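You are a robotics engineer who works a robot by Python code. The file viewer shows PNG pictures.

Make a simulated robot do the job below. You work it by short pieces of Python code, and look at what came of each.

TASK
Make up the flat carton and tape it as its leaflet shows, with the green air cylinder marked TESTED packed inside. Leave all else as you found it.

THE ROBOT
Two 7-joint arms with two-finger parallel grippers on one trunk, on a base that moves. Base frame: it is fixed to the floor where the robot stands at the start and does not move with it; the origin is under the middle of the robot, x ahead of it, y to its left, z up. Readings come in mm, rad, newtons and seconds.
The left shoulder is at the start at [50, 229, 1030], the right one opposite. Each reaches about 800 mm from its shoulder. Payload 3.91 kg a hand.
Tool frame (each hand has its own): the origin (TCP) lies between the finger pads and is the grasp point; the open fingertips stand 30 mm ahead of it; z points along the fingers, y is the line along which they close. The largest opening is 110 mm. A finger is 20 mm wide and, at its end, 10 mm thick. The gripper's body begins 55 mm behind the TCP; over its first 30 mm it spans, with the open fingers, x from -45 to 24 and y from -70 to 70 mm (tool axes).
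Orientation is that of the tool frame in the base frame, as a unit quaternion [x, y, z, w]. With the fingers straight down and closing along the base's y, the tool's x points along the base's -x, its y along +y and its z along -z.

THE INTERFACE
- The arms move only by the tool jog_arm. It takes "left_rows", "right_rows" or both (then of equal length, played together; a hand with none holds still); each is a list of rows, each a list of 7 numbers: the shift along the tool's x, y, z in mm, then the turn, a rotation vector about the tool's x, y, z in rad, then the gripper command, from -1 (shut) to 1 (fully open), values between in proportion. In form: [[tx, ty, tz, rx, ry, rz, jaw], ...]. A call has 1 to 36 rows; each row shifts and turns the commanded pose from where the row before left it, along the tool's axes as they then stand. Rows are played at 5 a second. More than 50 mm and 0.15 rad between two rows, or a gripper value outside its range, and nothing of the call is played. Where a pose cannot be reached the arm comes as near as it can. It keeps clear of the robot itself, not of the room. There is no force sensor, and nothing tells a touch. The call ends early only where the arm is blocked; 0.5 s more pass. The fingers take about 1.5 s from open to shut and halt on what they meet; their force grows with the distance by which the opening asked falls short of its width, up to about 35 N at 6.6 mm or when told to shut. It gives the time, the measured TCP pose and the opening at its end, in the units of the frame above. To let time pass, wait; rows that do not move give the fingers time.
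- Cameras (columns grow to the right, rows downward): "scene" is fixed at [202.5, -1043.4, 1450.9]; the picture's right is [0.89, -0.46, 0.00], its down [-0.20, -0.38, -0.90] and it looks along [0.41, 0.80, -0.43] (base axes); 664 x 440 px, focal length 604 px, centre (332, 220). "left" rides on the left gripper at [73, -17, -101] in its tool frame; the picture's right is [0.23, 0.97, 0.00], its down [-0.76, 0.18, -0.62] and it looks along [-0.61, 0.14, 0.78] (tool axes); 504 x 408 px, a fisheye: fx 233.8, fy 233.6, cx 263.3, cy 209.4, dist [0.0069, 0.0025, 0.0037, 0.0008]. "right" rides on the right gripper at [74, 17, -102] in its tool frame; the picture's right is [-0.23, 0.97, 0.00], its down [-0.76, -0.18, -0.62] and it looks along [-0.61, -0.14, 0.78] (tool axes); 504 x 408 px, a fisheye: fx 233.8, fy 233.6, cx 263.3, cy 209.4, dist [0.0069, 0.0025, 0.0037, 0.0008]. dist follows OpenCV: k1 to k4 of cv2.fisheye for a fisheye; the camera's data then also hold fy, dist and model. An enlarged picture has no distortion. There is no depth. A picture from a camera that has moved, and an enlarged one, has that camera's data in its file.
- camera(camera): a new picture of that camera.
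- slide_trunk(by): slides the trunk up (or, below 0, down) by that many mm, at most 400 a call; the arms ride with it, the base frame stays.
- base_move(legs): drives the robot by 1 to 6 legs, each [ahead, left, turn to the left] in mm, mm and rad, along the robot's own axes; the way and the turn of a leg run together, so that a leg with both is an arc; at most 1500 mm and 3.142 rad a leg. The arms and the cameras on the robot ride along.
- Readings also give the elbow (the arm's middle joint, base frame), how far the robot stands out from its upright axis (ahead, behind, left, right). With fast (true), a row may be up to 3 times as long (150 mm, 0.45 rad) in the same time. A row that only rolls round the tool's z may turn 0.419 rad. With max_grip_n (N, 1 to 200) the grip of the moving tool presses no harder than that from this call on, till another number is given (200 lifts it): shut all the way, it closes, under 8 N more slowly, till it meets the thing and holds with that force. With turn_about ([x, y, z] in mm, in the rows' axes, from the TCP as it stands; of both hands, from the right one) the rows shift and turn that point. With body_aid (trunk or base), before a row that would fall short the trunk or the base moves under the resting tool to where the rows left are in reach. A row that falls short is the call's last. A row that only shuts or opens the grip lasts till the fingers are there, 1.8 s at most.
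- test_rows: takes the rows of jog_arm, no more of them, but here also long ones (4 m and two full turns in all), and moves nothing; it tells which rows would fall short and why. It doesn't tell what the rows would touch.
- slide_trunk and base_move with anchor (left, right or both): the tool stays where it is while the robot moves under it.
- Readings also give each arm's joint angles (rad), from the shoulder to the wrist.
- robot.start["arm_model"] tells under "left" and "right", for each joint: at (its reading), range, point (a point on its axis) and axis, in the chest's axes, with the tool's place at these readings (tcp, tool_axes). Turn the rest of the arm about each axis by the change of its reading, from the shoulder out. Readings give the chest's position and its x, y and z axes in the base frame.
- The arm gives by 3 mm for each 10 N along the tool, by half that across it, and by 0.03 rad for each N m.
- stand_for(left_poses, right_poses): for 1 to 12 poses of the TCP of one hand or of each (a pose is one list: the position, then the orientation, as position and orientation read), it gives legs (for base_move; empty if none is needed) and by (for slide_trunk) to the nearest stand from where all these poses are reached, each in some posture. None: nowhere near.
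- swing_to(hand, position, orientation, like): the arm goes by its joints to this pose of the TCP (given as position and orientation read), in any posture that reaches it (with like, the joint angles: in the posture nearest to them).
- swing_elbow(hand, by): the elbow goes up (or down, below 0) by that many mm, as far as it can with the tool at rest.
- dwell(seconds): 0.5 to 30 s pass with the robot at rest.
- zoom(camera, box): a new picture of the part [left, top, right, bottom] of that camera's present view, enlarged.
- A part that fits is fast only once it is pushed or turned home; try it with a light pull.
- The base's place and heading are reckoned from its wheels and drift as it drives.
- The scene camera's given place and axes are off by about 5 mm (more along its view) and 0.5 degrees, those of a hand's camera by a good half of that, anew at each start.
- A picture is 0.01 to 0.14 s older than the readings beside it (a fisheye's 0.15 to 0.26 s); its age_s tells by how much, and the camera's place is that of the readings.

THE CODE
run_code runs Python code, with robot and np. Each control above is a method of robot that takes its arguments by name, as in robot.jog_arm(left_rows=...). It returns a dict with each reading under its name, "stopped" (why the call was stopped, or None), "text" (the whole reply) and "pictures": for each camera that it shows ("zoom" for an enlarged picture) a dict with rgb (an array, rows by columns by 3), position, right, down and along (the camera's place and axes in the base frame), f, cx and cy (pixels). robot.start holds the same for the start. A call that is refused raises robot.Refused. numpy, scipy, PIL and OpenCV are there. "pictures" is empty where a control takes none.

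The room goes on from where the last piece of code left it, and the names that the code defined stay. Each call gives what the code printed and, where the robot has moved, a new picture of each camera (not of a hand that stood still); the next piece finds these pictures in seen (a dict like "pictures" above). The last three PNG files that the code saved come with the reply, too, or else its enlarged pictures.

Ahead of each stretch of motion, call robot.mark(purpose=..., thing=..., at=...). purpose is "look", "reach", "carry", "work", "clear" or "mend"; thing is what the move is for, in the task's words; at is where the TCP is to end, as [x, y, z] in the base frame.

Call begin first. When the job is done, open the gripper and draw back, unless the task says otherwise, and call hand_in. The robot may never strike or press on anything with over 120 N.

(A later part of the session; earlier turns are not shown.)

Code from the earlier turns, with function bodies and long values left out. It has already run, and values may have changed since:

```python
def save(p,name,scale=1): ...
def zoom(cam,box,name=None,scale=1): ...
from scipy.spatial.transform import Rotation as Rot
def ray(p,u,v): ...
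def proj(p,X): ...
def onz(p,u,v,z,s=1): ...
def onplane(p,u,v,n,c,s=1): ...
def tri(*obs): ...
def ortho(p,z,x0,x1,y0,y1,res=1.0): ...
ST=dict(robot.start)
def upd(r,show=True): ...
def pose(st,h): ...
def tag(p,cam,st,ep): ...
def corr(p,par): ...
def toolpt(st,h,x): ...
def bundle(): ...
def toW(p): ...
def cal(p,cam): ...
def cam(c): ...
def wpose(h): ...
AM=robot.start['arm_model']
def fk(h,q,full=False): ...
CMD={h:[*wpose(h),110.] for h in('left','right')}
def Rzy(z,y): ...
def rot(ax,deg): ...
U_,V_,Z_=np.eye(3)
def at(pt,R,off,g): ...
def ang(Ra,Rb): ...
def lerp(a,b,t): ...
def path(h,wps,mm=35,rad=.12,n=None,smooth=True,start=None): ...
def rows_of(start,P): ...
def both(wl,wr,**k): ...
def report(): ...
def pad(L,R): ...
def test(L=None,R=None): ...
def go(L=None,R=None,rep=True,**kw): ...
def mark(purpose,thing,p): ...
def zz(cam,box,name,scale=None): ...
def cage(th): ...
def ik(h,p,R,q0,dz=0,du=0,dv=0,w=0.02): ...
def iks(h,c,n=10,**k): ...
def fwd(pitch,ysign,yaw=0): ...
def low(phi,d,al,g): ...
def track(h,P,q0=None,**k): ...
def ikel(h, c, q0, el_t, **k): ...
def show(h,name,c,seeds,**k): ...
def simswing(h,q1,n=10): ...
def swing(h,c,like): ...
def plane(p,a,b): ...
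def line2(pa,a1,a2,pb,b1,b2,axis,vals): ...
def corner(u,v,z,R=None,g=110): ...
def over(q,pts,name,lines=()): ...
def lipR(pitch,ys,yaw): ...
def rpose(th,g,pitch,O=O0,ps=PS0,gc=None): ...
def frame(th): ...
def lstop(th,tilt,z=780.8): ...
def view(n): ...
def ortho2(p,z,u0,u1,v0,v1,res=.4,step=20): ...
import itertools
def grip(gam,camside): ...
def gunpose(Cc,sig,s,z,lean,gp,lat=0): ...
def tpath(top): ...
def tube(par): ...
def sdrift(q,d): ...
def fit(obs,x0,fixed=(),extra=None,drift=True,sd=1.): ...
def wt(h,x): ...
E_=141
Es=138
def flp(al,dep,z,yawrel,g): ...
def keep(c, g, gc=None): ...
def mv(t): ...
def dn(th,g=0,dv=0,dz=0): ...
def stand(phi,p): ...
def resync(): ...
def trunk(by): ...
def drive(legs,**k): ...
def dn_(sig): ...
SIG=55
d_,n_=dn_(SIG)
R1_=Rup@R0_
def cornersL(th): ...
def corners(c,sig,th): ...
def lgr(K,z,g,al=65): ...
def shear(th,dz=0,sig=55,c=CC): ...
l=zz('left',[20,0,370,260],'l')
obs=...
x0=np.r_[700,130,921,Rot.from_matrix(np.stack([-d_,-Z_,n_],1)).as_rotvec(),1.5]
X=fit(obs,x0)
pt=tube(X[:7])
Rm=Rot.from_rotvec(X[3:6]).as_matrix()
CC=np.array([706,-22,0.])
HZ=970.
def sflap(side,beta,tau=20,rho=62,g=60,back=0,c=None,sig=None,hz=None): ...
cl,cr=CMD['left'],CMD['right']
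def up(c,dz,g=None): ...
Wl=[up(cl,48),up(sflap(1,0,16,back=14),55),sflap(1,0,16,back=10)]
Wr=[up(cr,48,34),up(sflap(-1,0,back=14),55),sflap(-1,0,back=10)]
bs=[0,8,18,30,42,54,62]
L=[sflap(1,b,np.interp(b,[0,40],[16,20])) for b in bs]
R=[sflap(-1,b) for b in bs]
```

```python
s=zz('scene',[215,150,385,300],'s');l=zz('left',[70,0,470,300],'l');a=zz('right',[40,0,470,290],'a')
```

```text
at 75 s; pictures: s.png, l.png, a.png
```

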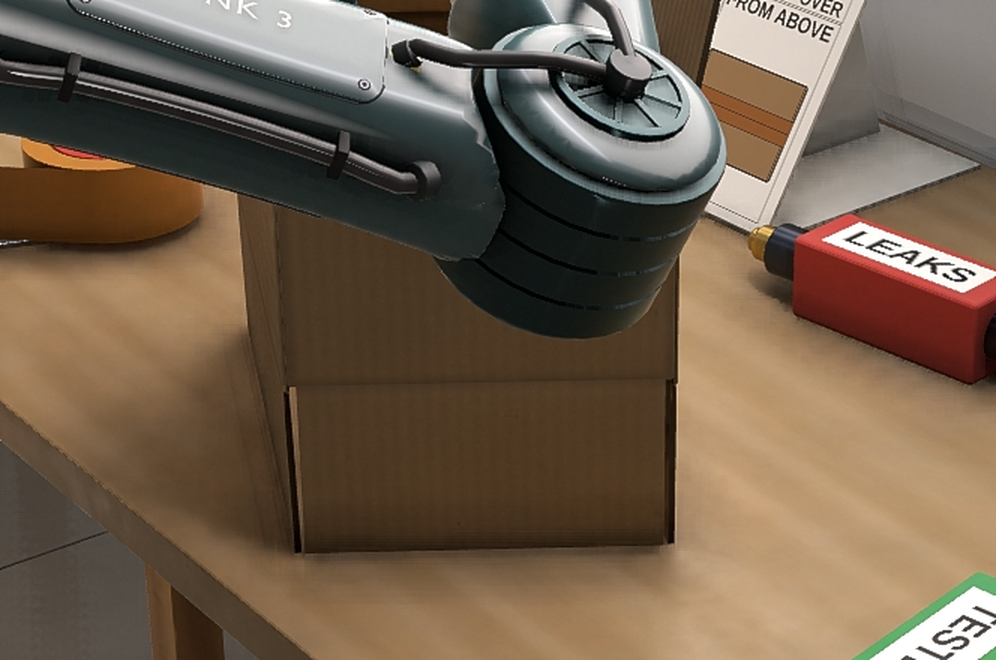

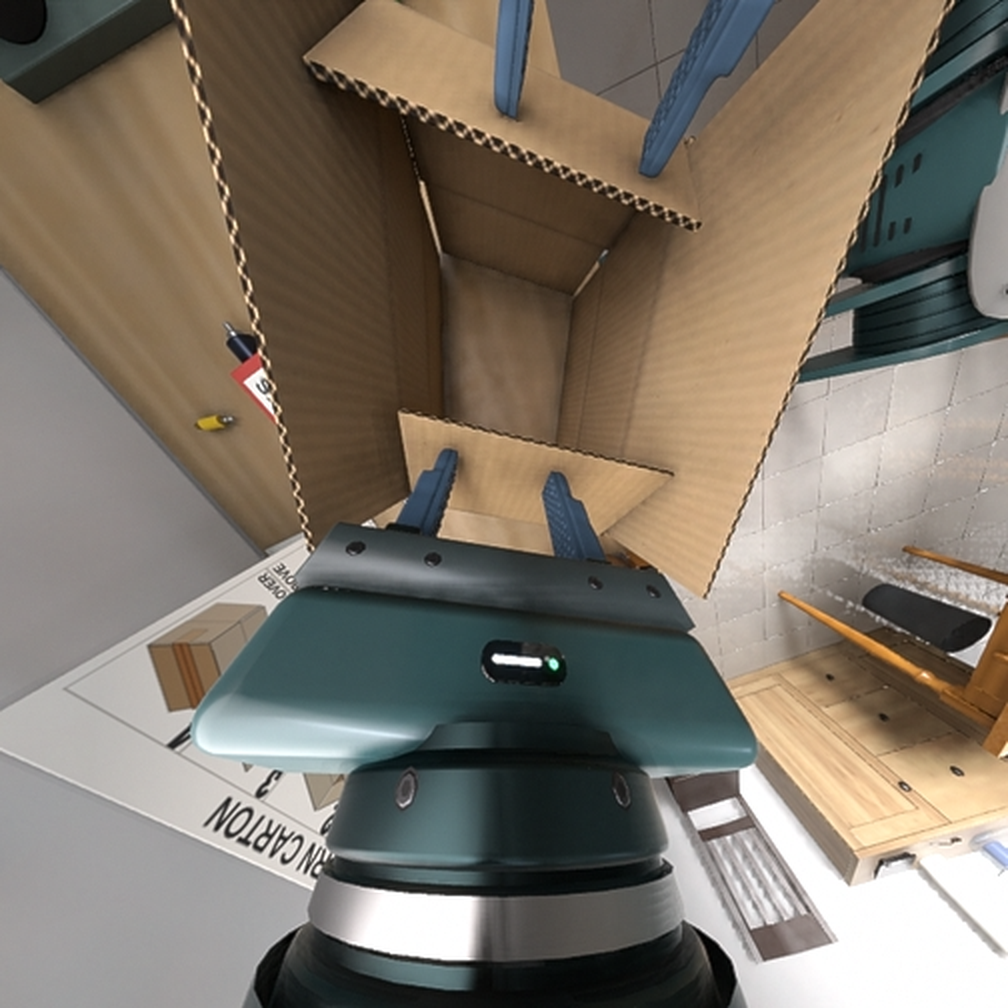

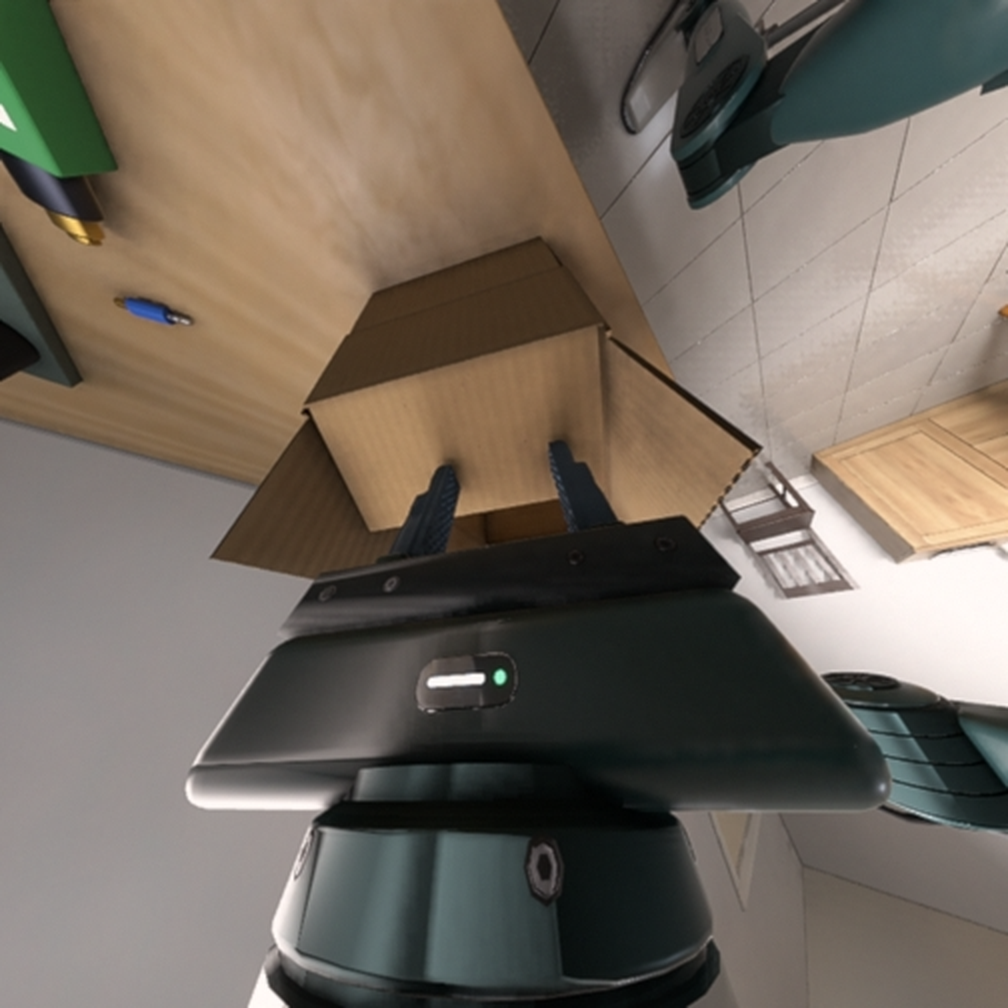

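```python
obs=[(a,602,325,('B','BC',-49,3,0)),(a,305,405,('C','BC',-49,3,0)),(a,212,557,('C','CD',-E_,1.5,3)),(a,757,450,('B','AB',-E_,1.5,3)),(a,541,238,('B','BC',Es,3,3)),(a,373,293,('C','BC',Es,3,3)),(l,706,597,('A','AB',-E_,1.5,3)),(l,442,255,('C','BC',Es,0,3)),(l,574,295,('B','BC',Es,0,3)),(s,301,553,('B','BC',Es,3,3)),(s,668,544,('C','BC',Es,3,3)),(s,287,386,('B','BC',49,3,0)),(s,677,381,('C','BC',49,3,0))]
X=fit(obs,X[:7]);pt=tube(X[:7]);Rm=Rot.from_rotvec(X[3:6]).as_matrix();print(X[:3],'A->B',Rm[:,0],'axis',Rm[:,1])
KK={k:pt(k,pn,-49) for k,pn in(('A','AB'),('B','AB'),('C','CD'),('D','CD'))};print(KK,sum(KK.values())/4,np.degrees(np.arctan2(-Rm[1,0],-Rm[0,0])))
def flapang(q,u,v,h0,inward,Lf=89):
    best=min(((np.linalg.norm(np.cross(ray(q,u,v)[1],h0+Lf*(inward*np.sin(b)+Z_*np.cos(b))-ray(q,u,v)[0])),np.degrees(b)) for b in np.radians(np.arange(-20,170,.5))));return np.round(best,1)
dd=-Rm[:,0]
print(flapang(l,399,411,KK['D'],-dd),flapang(l,672,474,KK['A'],-dd),flapang(l,305,62,KK['C'],dd),flapang(l,700,226,KK['B'],dd))
```

```text
rms 1.38 theta 79.0 drift [-2.5  4.9  0.4  1.3]
[8.5 4.2 0.9 4.3 5.5 1.1 4.5 1.1 2.  2.1 1.1 2.7 1.6]
[676.3   150.352 925.371] A->B [-0.395 -0.919 -0.008] axis [ 0.008  0.005 -1.   ]
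{'A': array([675.888, 150.108, 974.369]), 'B': array([572.794, -89.659, 972.307]), 'C': array([ 722.018, -191.206,  973.054]), 'D': array([825.112,  48.561, 975.116])} [698.953 -20.549 973.711] 66.73340757852252
[ 7.1 56.5] [ 4.8 55.5] [10.2 53.5] [18.7 57.5]
at 75 s; pictures: none, as the robot has not moved
```

```python
l2=zz('left',[130,0,440,290],'l2');a2=zz('right',[85,0,385,260],'a2')
ls=[(pt(k1,pn,y),pt(k2,pn,y)) for k1,k2,pn in(('A','B','AB'),('B','C','BC'),('C','D','CD'),('D','A','AD')) for y in(-49,51,141)]+[(pt('A','AB',-141),pt('B','AB',-141)),(pt('C','CD',-141),pt('D','CD',-141))]
over(l2,[],'l2',ls);over(a2,[],'a2',ls)
```

```text
at 75 s; pictures: l2.png, a2.png
```

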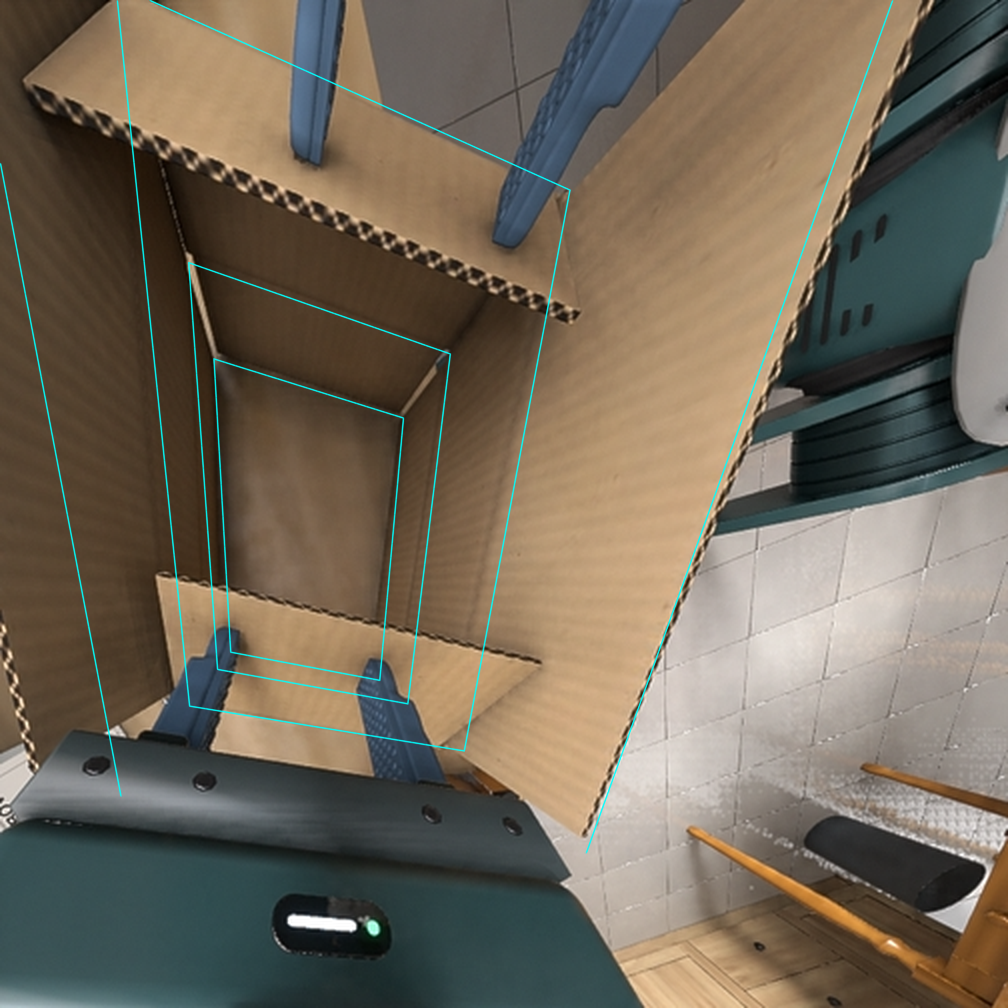

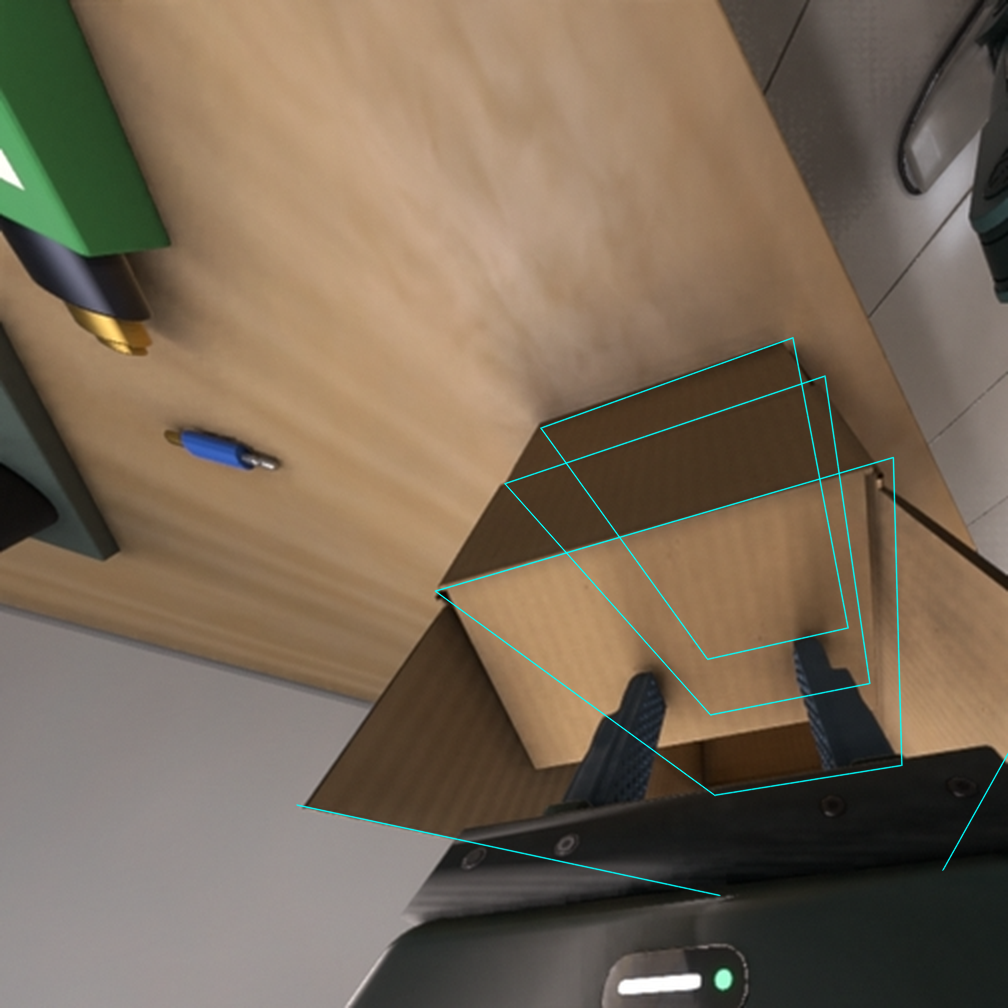

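```python
obs=[(l2,556,195,('B','BC',-49,0,0)),(l2,445,355,('B','BC',49,0,0)),(l2,402,415,('B','BC',Es,0,3)),(l2,189,255,('C','BC',49,0,0)),(l2,217,354,('C','BC',Es,0,3)),(l2,463,760,('A','AB',-52,0,0)),(l2,168,698,('D','CD',-52,0,0)),
(a2,876,468,('B','BC',-49,3,0)),(a2,440,588,('C','BC',-49,3,0)),(a2,785,345,('B','BC',Es,3,3)),(a2,541,422,('C','BC',Es,3,3)),(s,301,553,('B','BC',Es,3,3)),(s,668,544,('C','BC',Es,3,3)),(s,287,386,('B','BC',49,3,0)),(s,677,381,('C','BC',49,3,0))]
X=fit(obs,X[:7]);pt=tube(X[:7]);Rm=Rot.from_rotvec(X[3:6]).as_matrix();print(X[:3],'A->B',Rm[:,0],'axis',Rm[:,1])
KK={k:pt(k,pn,-49) for k,pn in(('A','AB'),('B','AB'),('C','CD'),('D','CD'))};print(KK,sum(KK.values())/4,np.degrees(np.arctan2(-Rm[1,0],-Rm[0,0])))
dd=-Rm[:,0];nn=Rm[:,2]
print(flapang(l2,157,573,KK['D'],-dd),flapang(l2,542,662,KK['A'],-dd),flapang(l2,23,81,KK['C'],dd),flapang(l2,580,315,KK['B'],dd))
print('long',flapang(l2,583,832,KK['A']-3*dd+[0,0,2],nn),flapang(a2,303,806,KK['C']+3*dd+[0,0,2],-nn))
```

```text
rms 1.15 theta 78.6 drift [0.6 5.4 0.1 1.5]
[2.7 2.5 2.1 2.9 1.9 3.3 5.  2.7 7.  2.3 1.2 2.4 1.8 1.2 1.9]
[683.756 149.346 929.66 ] A->B [-0.409 -0.913 -0.015] axis [-0.002  0.017 -1.   ]
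{'A': array([683.861, 148.506, 978.652]), 'B': array([577.172, -89.661, 974.796]), 'C': array([ 724.071, -194.525,  972.684]), 'D': array([830.76 ,  43.642, 976.54 ])} [703.966 -23.009 975.668] 65.86966709857616
[13.2 58.5] [ 0.3 55.5] [ 7.  54.5] [15.7 57. ]
long [ 9.3 -6. ] [0.7 0.5]
at 75 s; pictures: none, as the robot has not moved
```

```python
def az(q,p1,p2,z):
    A1,A2=onz(q,*p1,z),onz(q,*p2,z);dv=A2-A1;return round(np.degrees(np.arctan2(dv[1],dv[0])),1),A1.round(0),A2.round(0),np.linalg.norm(dv).round(1)
print('AB flap top',az(l2,(930,0),(585,833),1062))
print('CD flap top',az(l,(178,0),(311,548),1062))
print('BC tip',az(l2,(575,316),(25,86),1022))
print('DA tip',az(l2,(542,662),(157,573),1022))
print('BC hinge',az(a2,(876,468),(440,588),972))
print('BC foot',az(s,(301,553),(668,544),783))
print('CD flap top (right cam)',az(a,(212,557),(318,577),1062))
```

```text
AB flap top (np.float64(64.0), array([ 578.,  -45., 1062.]), array([ 671.,  145., 1062.]), np.float64(211.9))
CD flap top (np.float64(64.7), array([ 781., -111., 1062.]), array([ 847.,   29., 1062.]), np.float64(154.5))
BC tip (np.float64(-35.4), array([ 620.,  -33., 1022.]), array([ 761., -133., 1022.]), np.float64(172.3))
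DA tip (np.float64(-35.1), array([ 649.,   85., 1022.]), array([ 791.,  -15., 1022.]), np.float64(173.4))
BC hinge (np.float64(-34.9), array([578., -91., 972.]), array([ 720., -190.,  972.]), np.float64(173.5))
BC foot (np.float64(-34.9), array([576., -94., 783.]), array([ 722., -195.,  783.]), np.float64(177.8))
CD flap top (right cam) (np.float64(72.0), array([ 732., -191., 1062.]), array([ 745., -153., 1062.]), np.float64(40.8))
at 75 s; pictures: none, as the robot has not moved
```

```python
CC=np.array([707,-20.5,0.]);SIG=64.3;d_,n_=dn_(SIG)
def sf(side,b,lat=21,**k):
    c=sflap(side,b,**k);c[0]=c[0]+n_*lat*side;return c
l0,r0=CMD['left'],CMD['right']
print(sf(1,62)[0]-l0[0],sf(-1,62)[0]-r0[0])
L=[lerp(l0,sf(1,62),t) for t in(.33,.67,1)]+[sf(1,b) for b in(72,82,92,102)]
R=[lerp(r0,sf(-1,62),t) for t in(.33,.67,1)]+[sf(-1,b) for b in(72,82,92,102)]
mark('work','fold short flaps',R[-1])
go(L,R)
s=zz('scene',[215,150,385,300],'s');l2=zz('left',[130,0,440,290],'l2');a2=zz('right',[85,0,385,260],'a2')
```

```text
[ 7.599 -0.391  0.   ] [-5.599  3.391  0.   ]
left [761.1  40.8 995.3] err [ 1.2 -0.3  1.9] rot [-0.003 -0.001  0.004] gap 59.9 q [ 1.44  0.34 -1.47  1.1  -1.37  1.46 -1.28] elb [ 557.  290. 1182.]
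right [654.4 -81.3 996.4] err [0.3 0.7 3. ] rot [-0.     0.    -0.003] gap 59.4 q [ 1.04  0.55 -1.08  1.91  1.18 -1.54  0.07] elb [ 502. -399. 1086.]
at 76 s; pictures: scene, right, left, s.png, l2.png, a2.png
```

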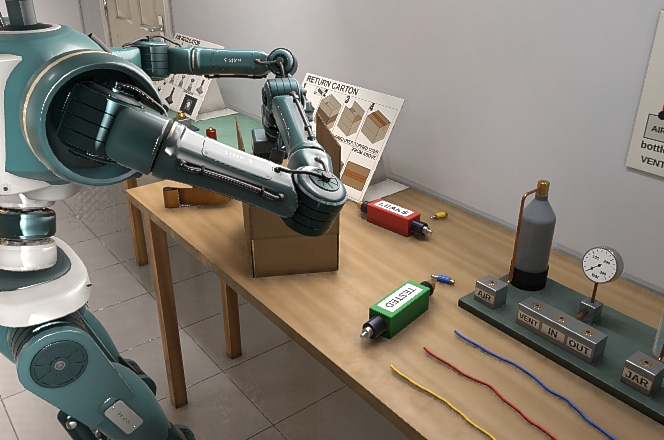

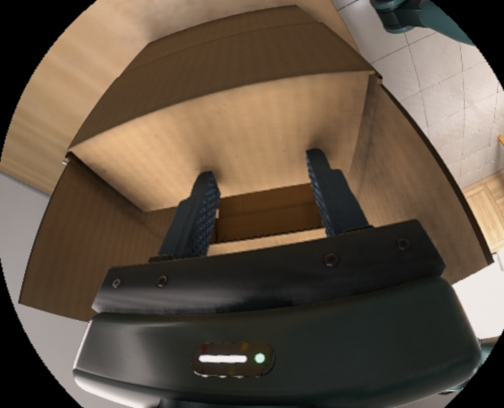

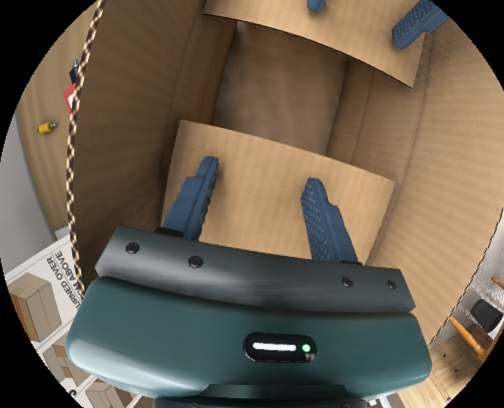

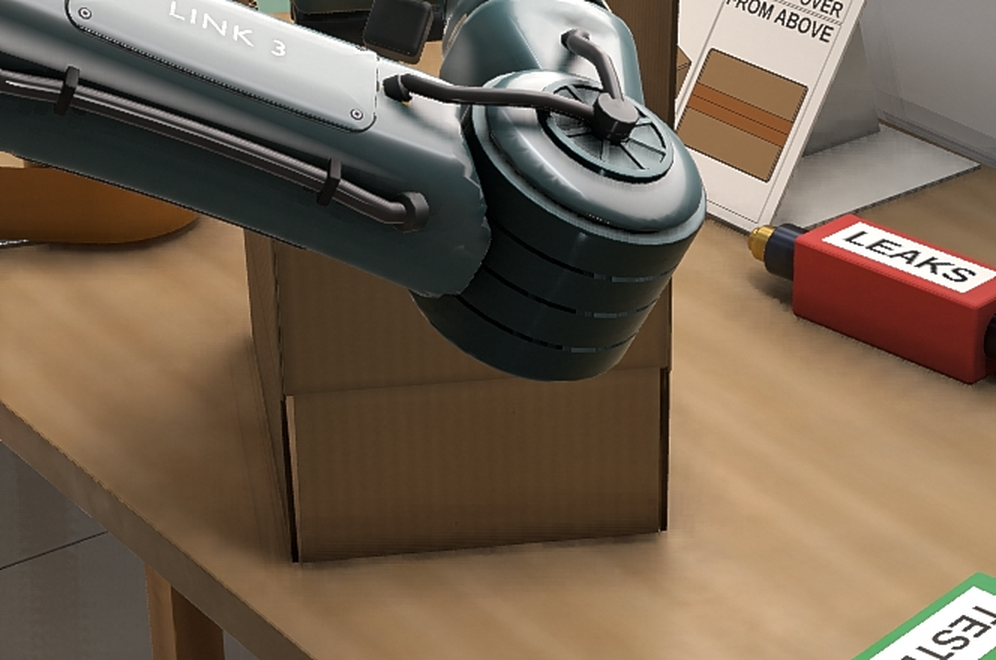

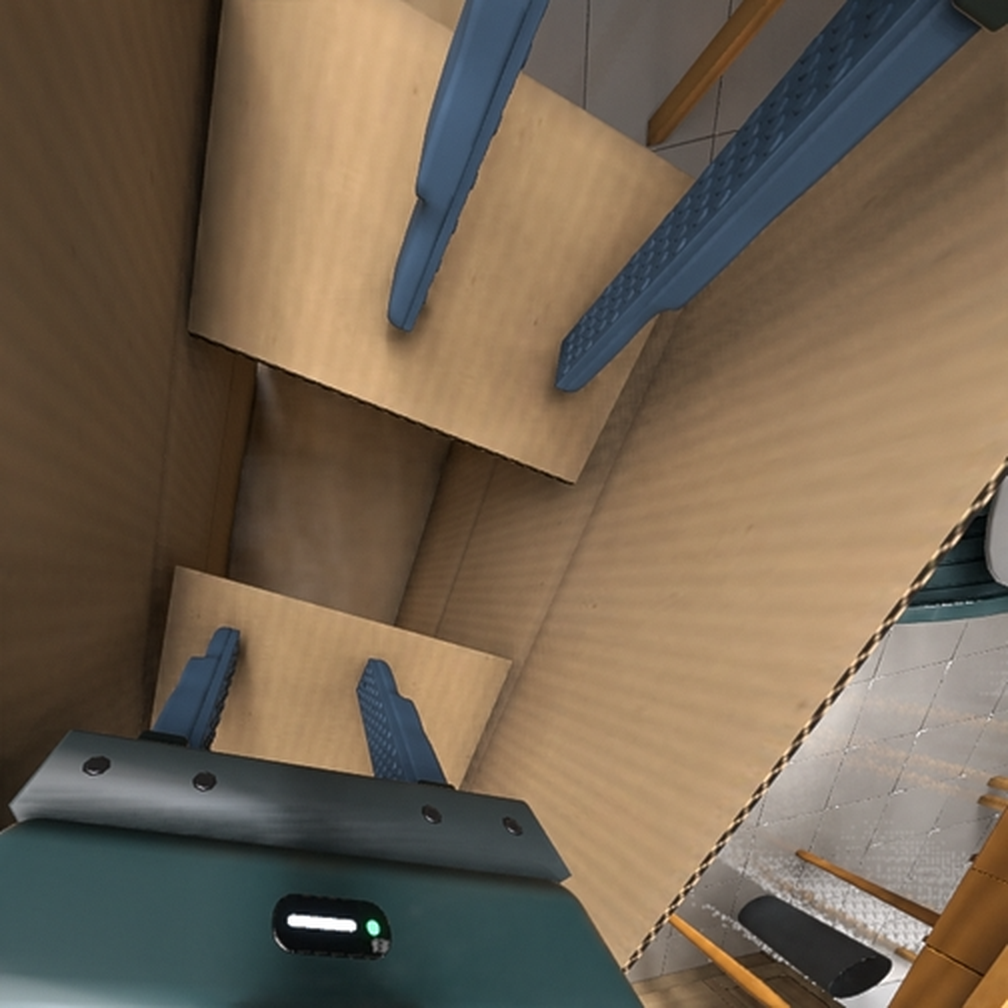

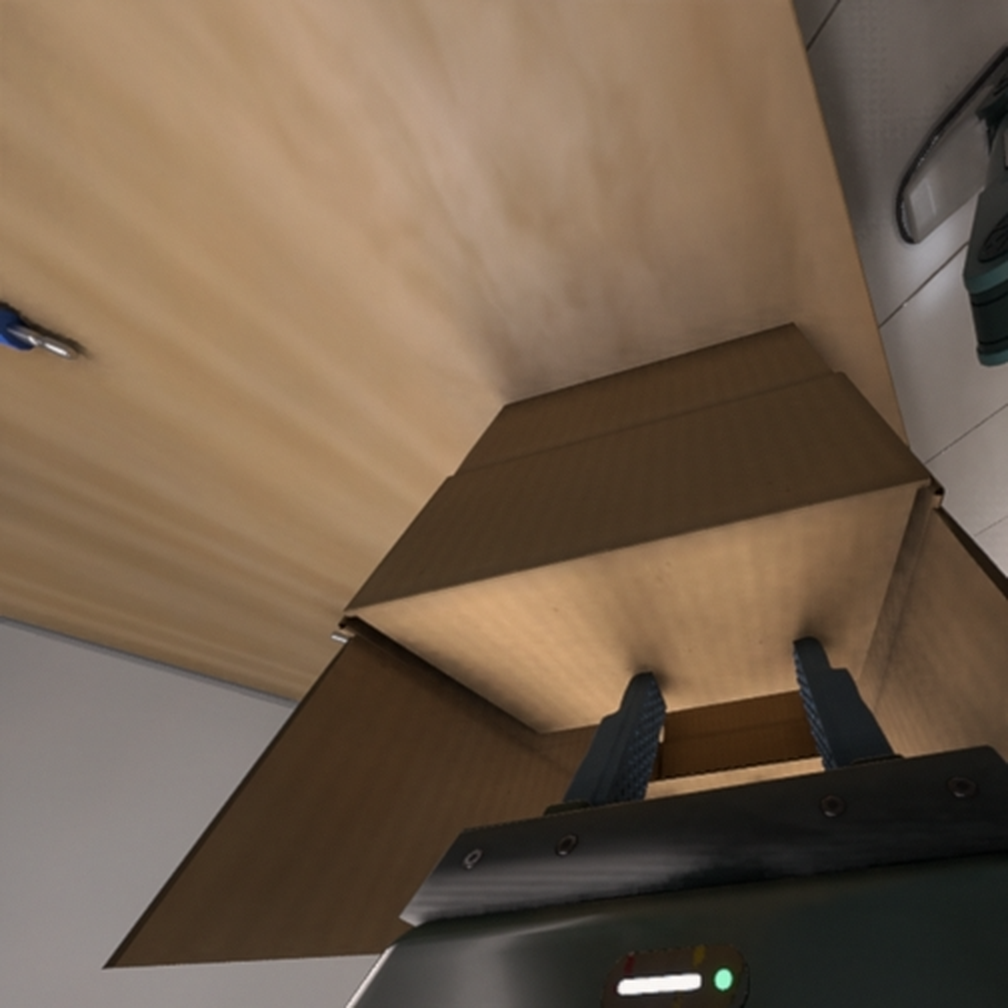

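```python
bs=(92,80,68,58)
L=[sf(1,b) for b in bs];R=[sf(-1,b) for b in bs]
mark('clear','short flaps',R[-1])
go(L,R)
l2=zz('left',[130,0,440,290],'l2')
```

```text
left [ 766.4   51.6 1035.2] err [ 1.1 -0.7 -0.2] rot [-0.003  0.003 -0.001] gap 60.5 q [ 1.5   0.36 -1.44  1.09 -1.34  1.54 -1.29] elb [ 555.  296. 1196.]
right [ 647.2  -92.5 1035.5] err [-1.5  0.8  0.1] rot [-0.002 -0.003  0.002] gap 59.7 q [ 1.1   0.58 -1.02  1.96  1.26 -1.61  0.09] elb [ 504. -408. 1103.]
at 78 s; pictures: scene, right, left, l2.png
```

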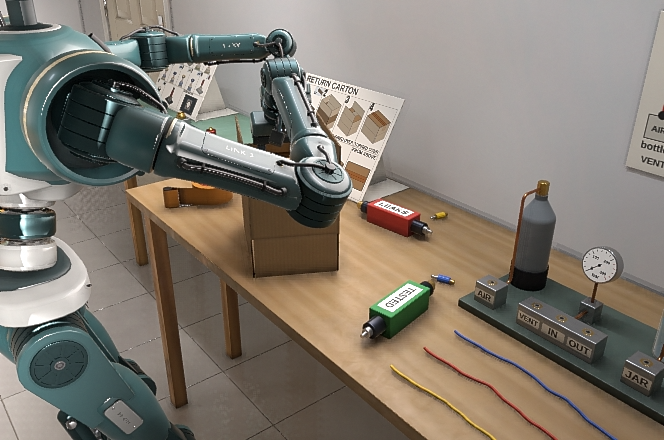

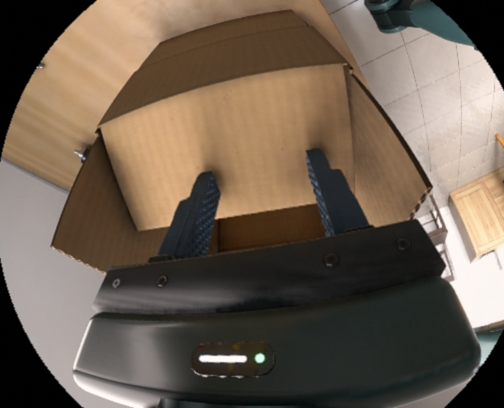

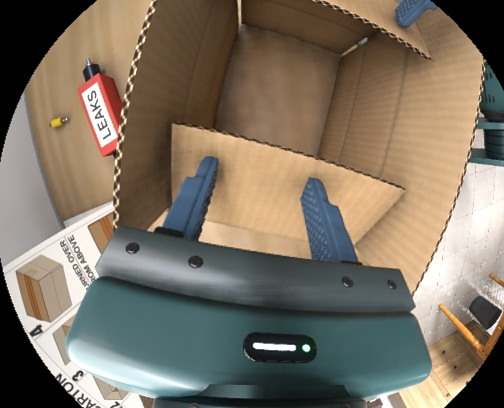

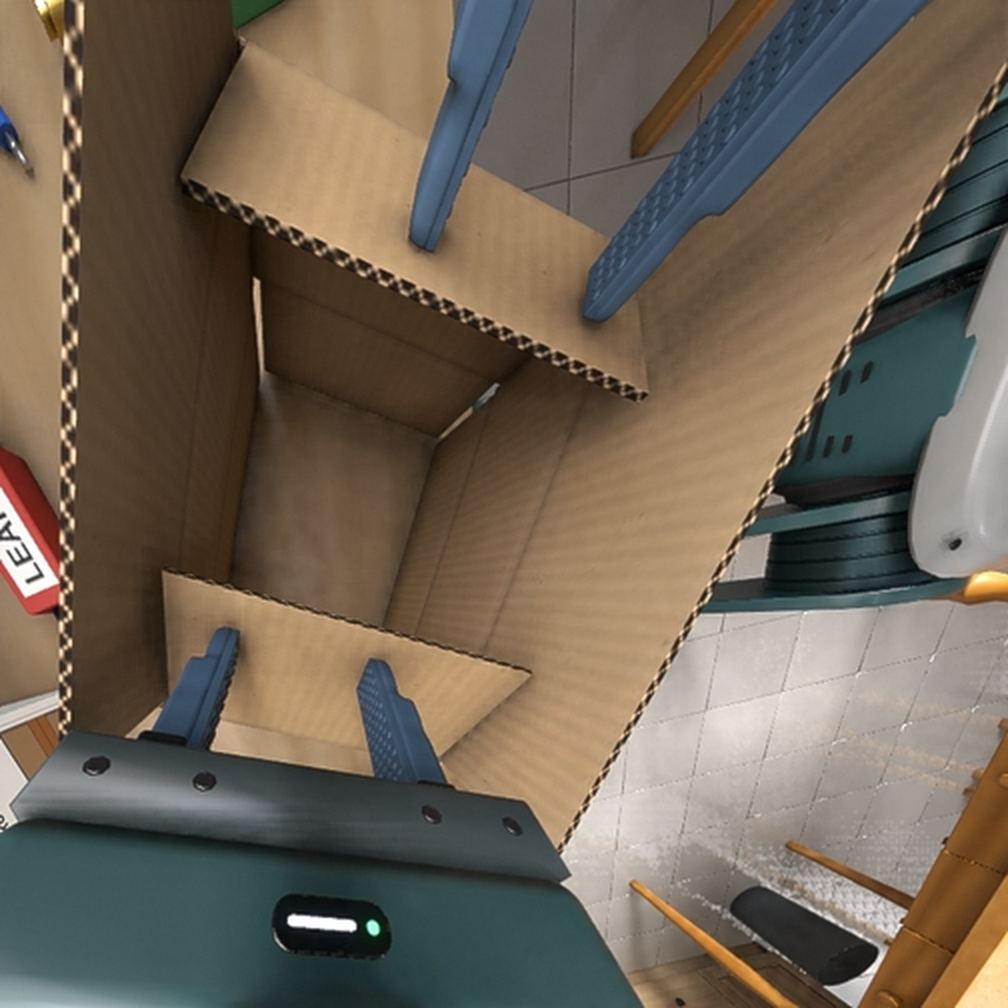

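```python
bs=(72,88,104,118,130,138,142,142)
L=[sf(1,b) for b in bs];R=[sf(-1,b) for b in bs]
test(L,R)
mark('work','fold short flaps',R[-1])
go(L,R)
l2=zz('left',[130,0,440,290],'l2')
bs=(132,118,102,86,70)
L=[sf(1,b) for b in bs];R=[sf(-1,b) for b in bs]
mark('clear','short flaps',R[-1])
go(L,R)
l=zz('left',[110,0,470,290],'l');a=zz('right',[40,0,450,290],'a')
```

```text
every row is in reach
left [766.2  52.8 956.9] err [ 0.1 -1.1 -0.1] rot [-0.003  0.003 -0.002] gap 60.5 q [ 1.37  0.34 -1.48  1.04 -1.4   1.41 -1.36] elb [ 555.  292. 1158.]
right [646.9 -93.8 956.1] err [-1.   1.2 -0.9] rot [ 0.006 -0.003 -0.003] gap 59.8 q [ 0.96  0.6  -1.12  1.92  1.12 -1.45  0.03] elb [ 483. -416. 1075.]
left [ 763.2   45.2 1022.2] err [ 1.1 -0.5 -0. ] rot [-0.003  0.003  0.002] gap 60.5 q [ 1.47  0.35 -1.44  1.1  -1.36  1.51 -1.28] elb [ 557.  292. 1189.]
right [ 651.6  -86.  1020.3] err [-0.3  0.7 -1.9] rot [-0.002 -0.001 -0.001] gap 59.8 q [ 1.08  0.56 -1.05  1.94  1.22 -1.58  0.08] elb [ 503. -401. 1100.]
at 81 s; pictures: scene, right, left, l2.png, l.png, a.png
```

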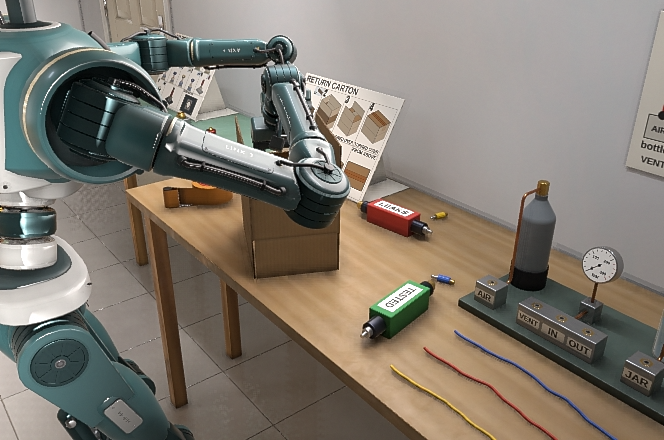

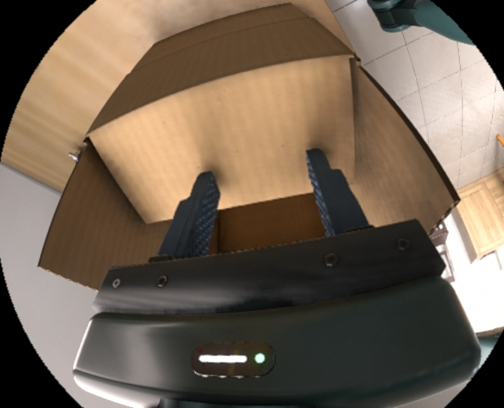

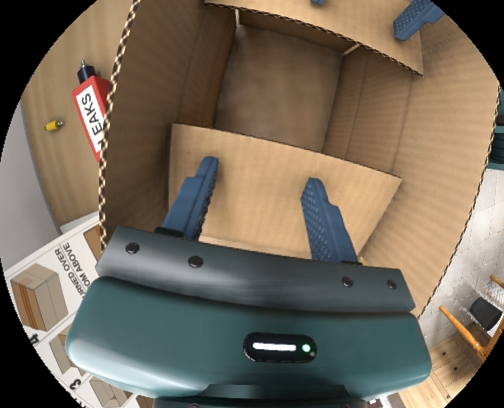

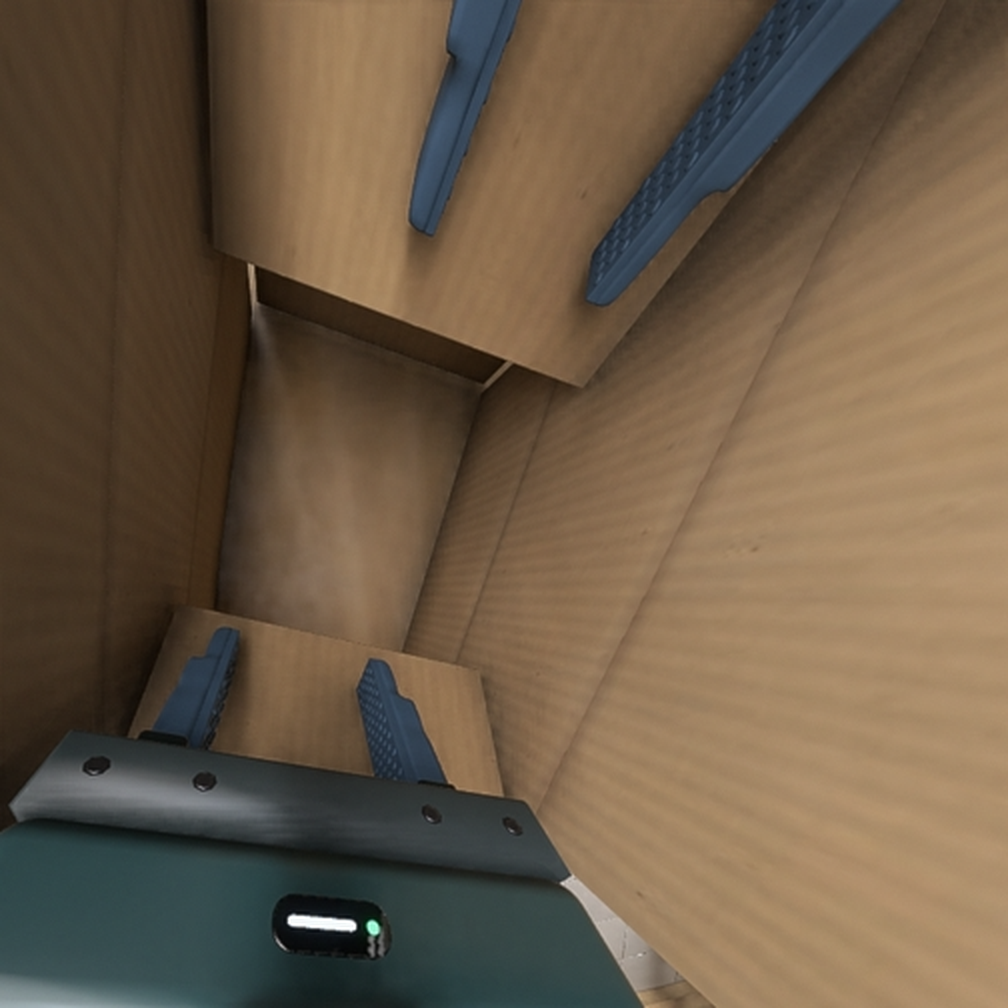

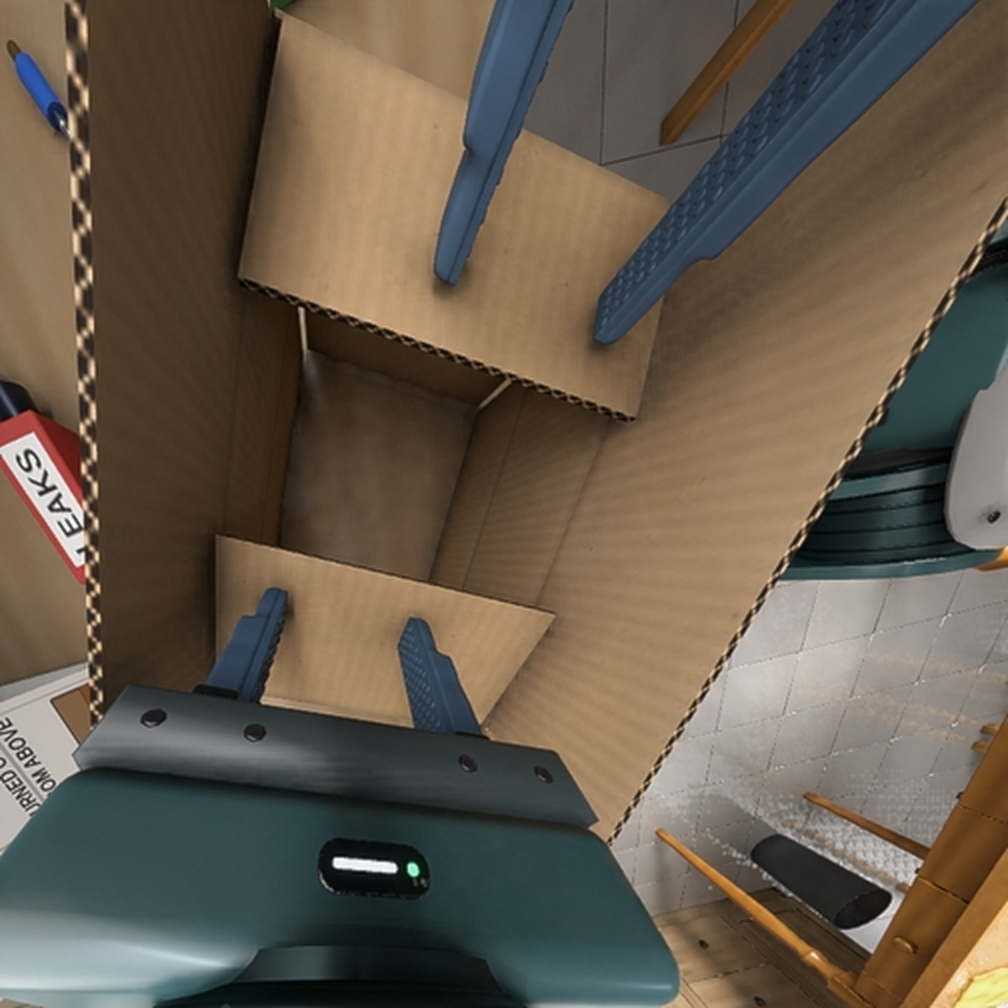

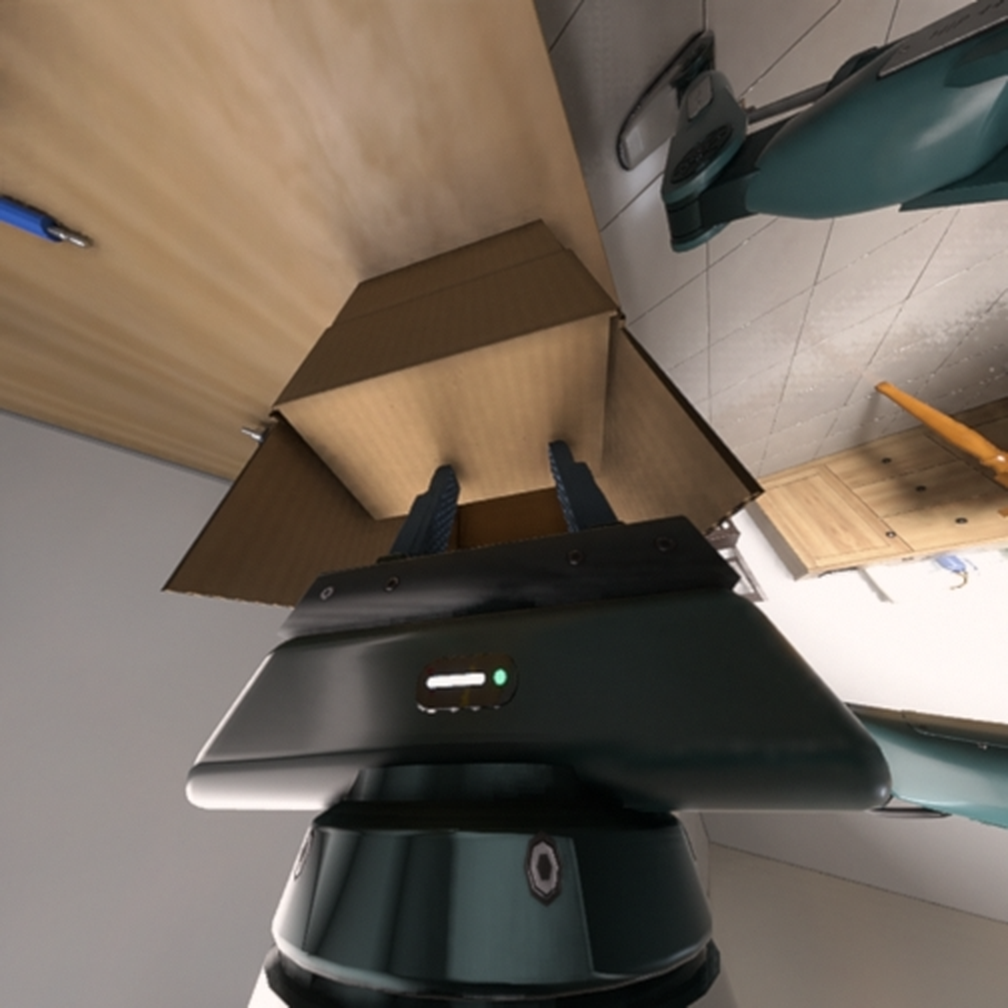

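```python
import time
def holder(c,sig,top,along,lat,tau=28,g=80,yaw=0,press=0):
    d,n=dn_(sig);t=np.radians(tau);R=rot(Z_,yaw)@Rzy(-Z_*np.cos(t)-n*np.sin(t),-d)
    return at(np.r_[c[:2],top-press]+d*along+n*lat,R,[10,0,30],g)
def tp2(top): return [(-143,top-50,-40),(-143,top,-35),(-130,top+12,-25),(-30,top+12,-15),(50,top+12,5),(130,top+12,22),(143,top,28),(143,top-70,30),(143,top-70,5)]
def evalpath(h,P,seeds,elt,**k):
    rg=np.array(AM[h]['range']);best=None
    for q0 in seeds:
        q=q0;Q=[];E=0
        for c in P: q,e=ikel(h,c,q,elt,**k);Q.append(q);E=max(E,e)
        Q=np.array(Q);m=np.minimum(Q-rg[:,0],rg[:,1]-Q).min(0);j=np.abs(np.diff(Q,axis=0)).max()
        sc=m.min()-E-max(0,j-.8)
        if best is None or sc>best[0]: best=(sc,E,m,j,Q)
    return best
t0=time.time()
for sig,du,dz,gam in itertools.product((35,48),(0,40),(0,-90),(0,20)):
    c=np.array([705,-30,0]);out=[]
    for top in(976,886):
        gp=grip(gam,1);P=[gunpose(c,sig,*x,gp) for x in tp2(top)]
        b=evalpath('left',P,[[1,.3,-1,2,-1,.8,-1]],np.array([.3,.6,-.74]),du=du,dz=dz)
        r_=evalpath('right',[holder(c,sig,top,60,5),holder(c,sig,top,30,70)],[ST['right_joint angles']],np.array([.3,-.7,-.6]),du=du,dz=dz)
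        out.append('L e%.1f m%.2f(j%d) step%.1f j6min%.2f | R e%.1f m%.2f j4 %.2f'%(b[1],b[2].min(),b[2].argmin()+1,b[3],np.abs(b[4][:,5]).min(),r_[1],r_[2].min(),r_[4][:,3].min()))
    print(sig,du,dz,gam,' || '.join(out))
print(time.time()-t0)
```

```text
35 0 0 0 L e5.6 m0.01(j5) step0.8 j6min0.26 | R e0.0 m0.23 j4 0.78 || L e8.2 m0.01(j5) step1.4 j6min0.11 | R e0.0 m0.36 j4 0.62
35 0 0 20 L e7.8 m0.01(j5) step1.2 j6min0.74 | R e0.0 m0.23 j4 0.78 || L e10.2 m0.01(j2) step1.2 j6min0.47 | R e0.0 m0.36 j4 0.62
35 0 -90 0 L e3.4 m0.01(j5) step0.8 j6min0.51 | R e0.0 m0.10 j4 0.78 || L e5.6 m0.01(j5) step0.8 j6min0.26 | R e0.0 m0.23 j4 0.78
35 0 -90 20 L e5.7 m0.01(j7) step0.5 j6min0.97 | R e0.0 m0.10 j4 0.78 || L e7.8 m0.01(j5) step1.2 j6min0.74 | R e0.0 m0.23 j4 0.78
35 40 0 0 L e5.7 m0.01(j5) step0.7 j6min0.24 | R e0.0 m0.22 j4 1.09 || L e7.0 m0.01(j5) step1.3 j6min0.06 | R e0.0 m0.37 j4 0.99
35 40 0 20 L e6.2 m0.01(j5) step1.4 j6min0.77 | R e0.0 m0.22 j4 1.09 || L e8.8 m0.01(j2) step2.0 j6min0.47 | R e0.0 m0.37 j4 0.99
35 40 -90 0 L e1.9 m0.01(j2) step0.9 j6min0.53 | R e0.0 m0.09 j4 1.09 || L e5.7 m0.01(j5) step0.7 j6min0.24 | R e0.0 m0.22 j4 1.09
35 40 -90 20 L e3.9 m0.01(j5) step0.6 j6min1.03 | R e0.0 m0.09 j4 1.09 || L e6.2 m0.01(j5) step1.4 j6min0.77 | R e0.0 m0.22 j4 1.09
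48 0 0 0 L e2.9 m0.01(j2) step2.5 j6min0.10 | R e0.0 m0.18 j4 0.45 || L e7.5 m0.01(j2) step2.6 j6min0.23 | R e0.4 m0.10 j4 0.13
48 0 0 20 L e4.1 m0.01(j5) step0.6 j6min0.64 | R e0.0 m0.18 j4 0.45 || L e6.6 m0.01(j2) step1.4 j6min0.37 | R e0.4 m0.10 j4 0.13
48 0 -90 0 L e0.5 m0.01(j5) step1.5 j6min0.60 | R e0.0 m0.04 j4 0.45 || L e2.9 m0.01(j2) step2.5 j6min0.10 | R e0.0 m0.18 j4 0.45
48 0 -90 20 L e1.8 m0.01(j5) step0.5 j6min0.89 | R e0.0 m0.04 j4 0.45 || L e4.1 m0.01(j5) step0.6 j6min0.64 | R e0.0 m0.18 j4 0.45
48 40 0 0 L e5.6 m0.01(j2) step2.5 j6min0.10 | R e0.0 m0.15 j4 0.92 || L e6.8 m0.01(j2) step2.4 j6min0.16 | R e0.0 m0.30 j4 0.79
48 40 0 20 L e2.9 m0.01(j5) step0.6 j6min0.65 | R e0.0 m0.15 j4 0.92 || L e5.6 m0.01(j5) step1.9 j6min0.34 | R e0.0 m0.30 j4 0.79
48 40 -90 0 L e0.0 m0.01(j5) step1.2 j6min0.61 | R e0.0 m0.02 j4 0.91 || L e5.6 m0.01(j2) step2.5 j6min0.10 | R e0.0 m0.15 j4 0.92
48 40 -90 20 L e0.3 m0.01(j5) step0.5 j6min1.07 | R e0.0 m0.02 j4 0.91 || L e2.9 m0.01(j5) step0.6 j6min0.65 | R e0.0 m0.15 j4 0.92
87.43416261672974
at 81 s; pictures: none, as the robot has not moved
```

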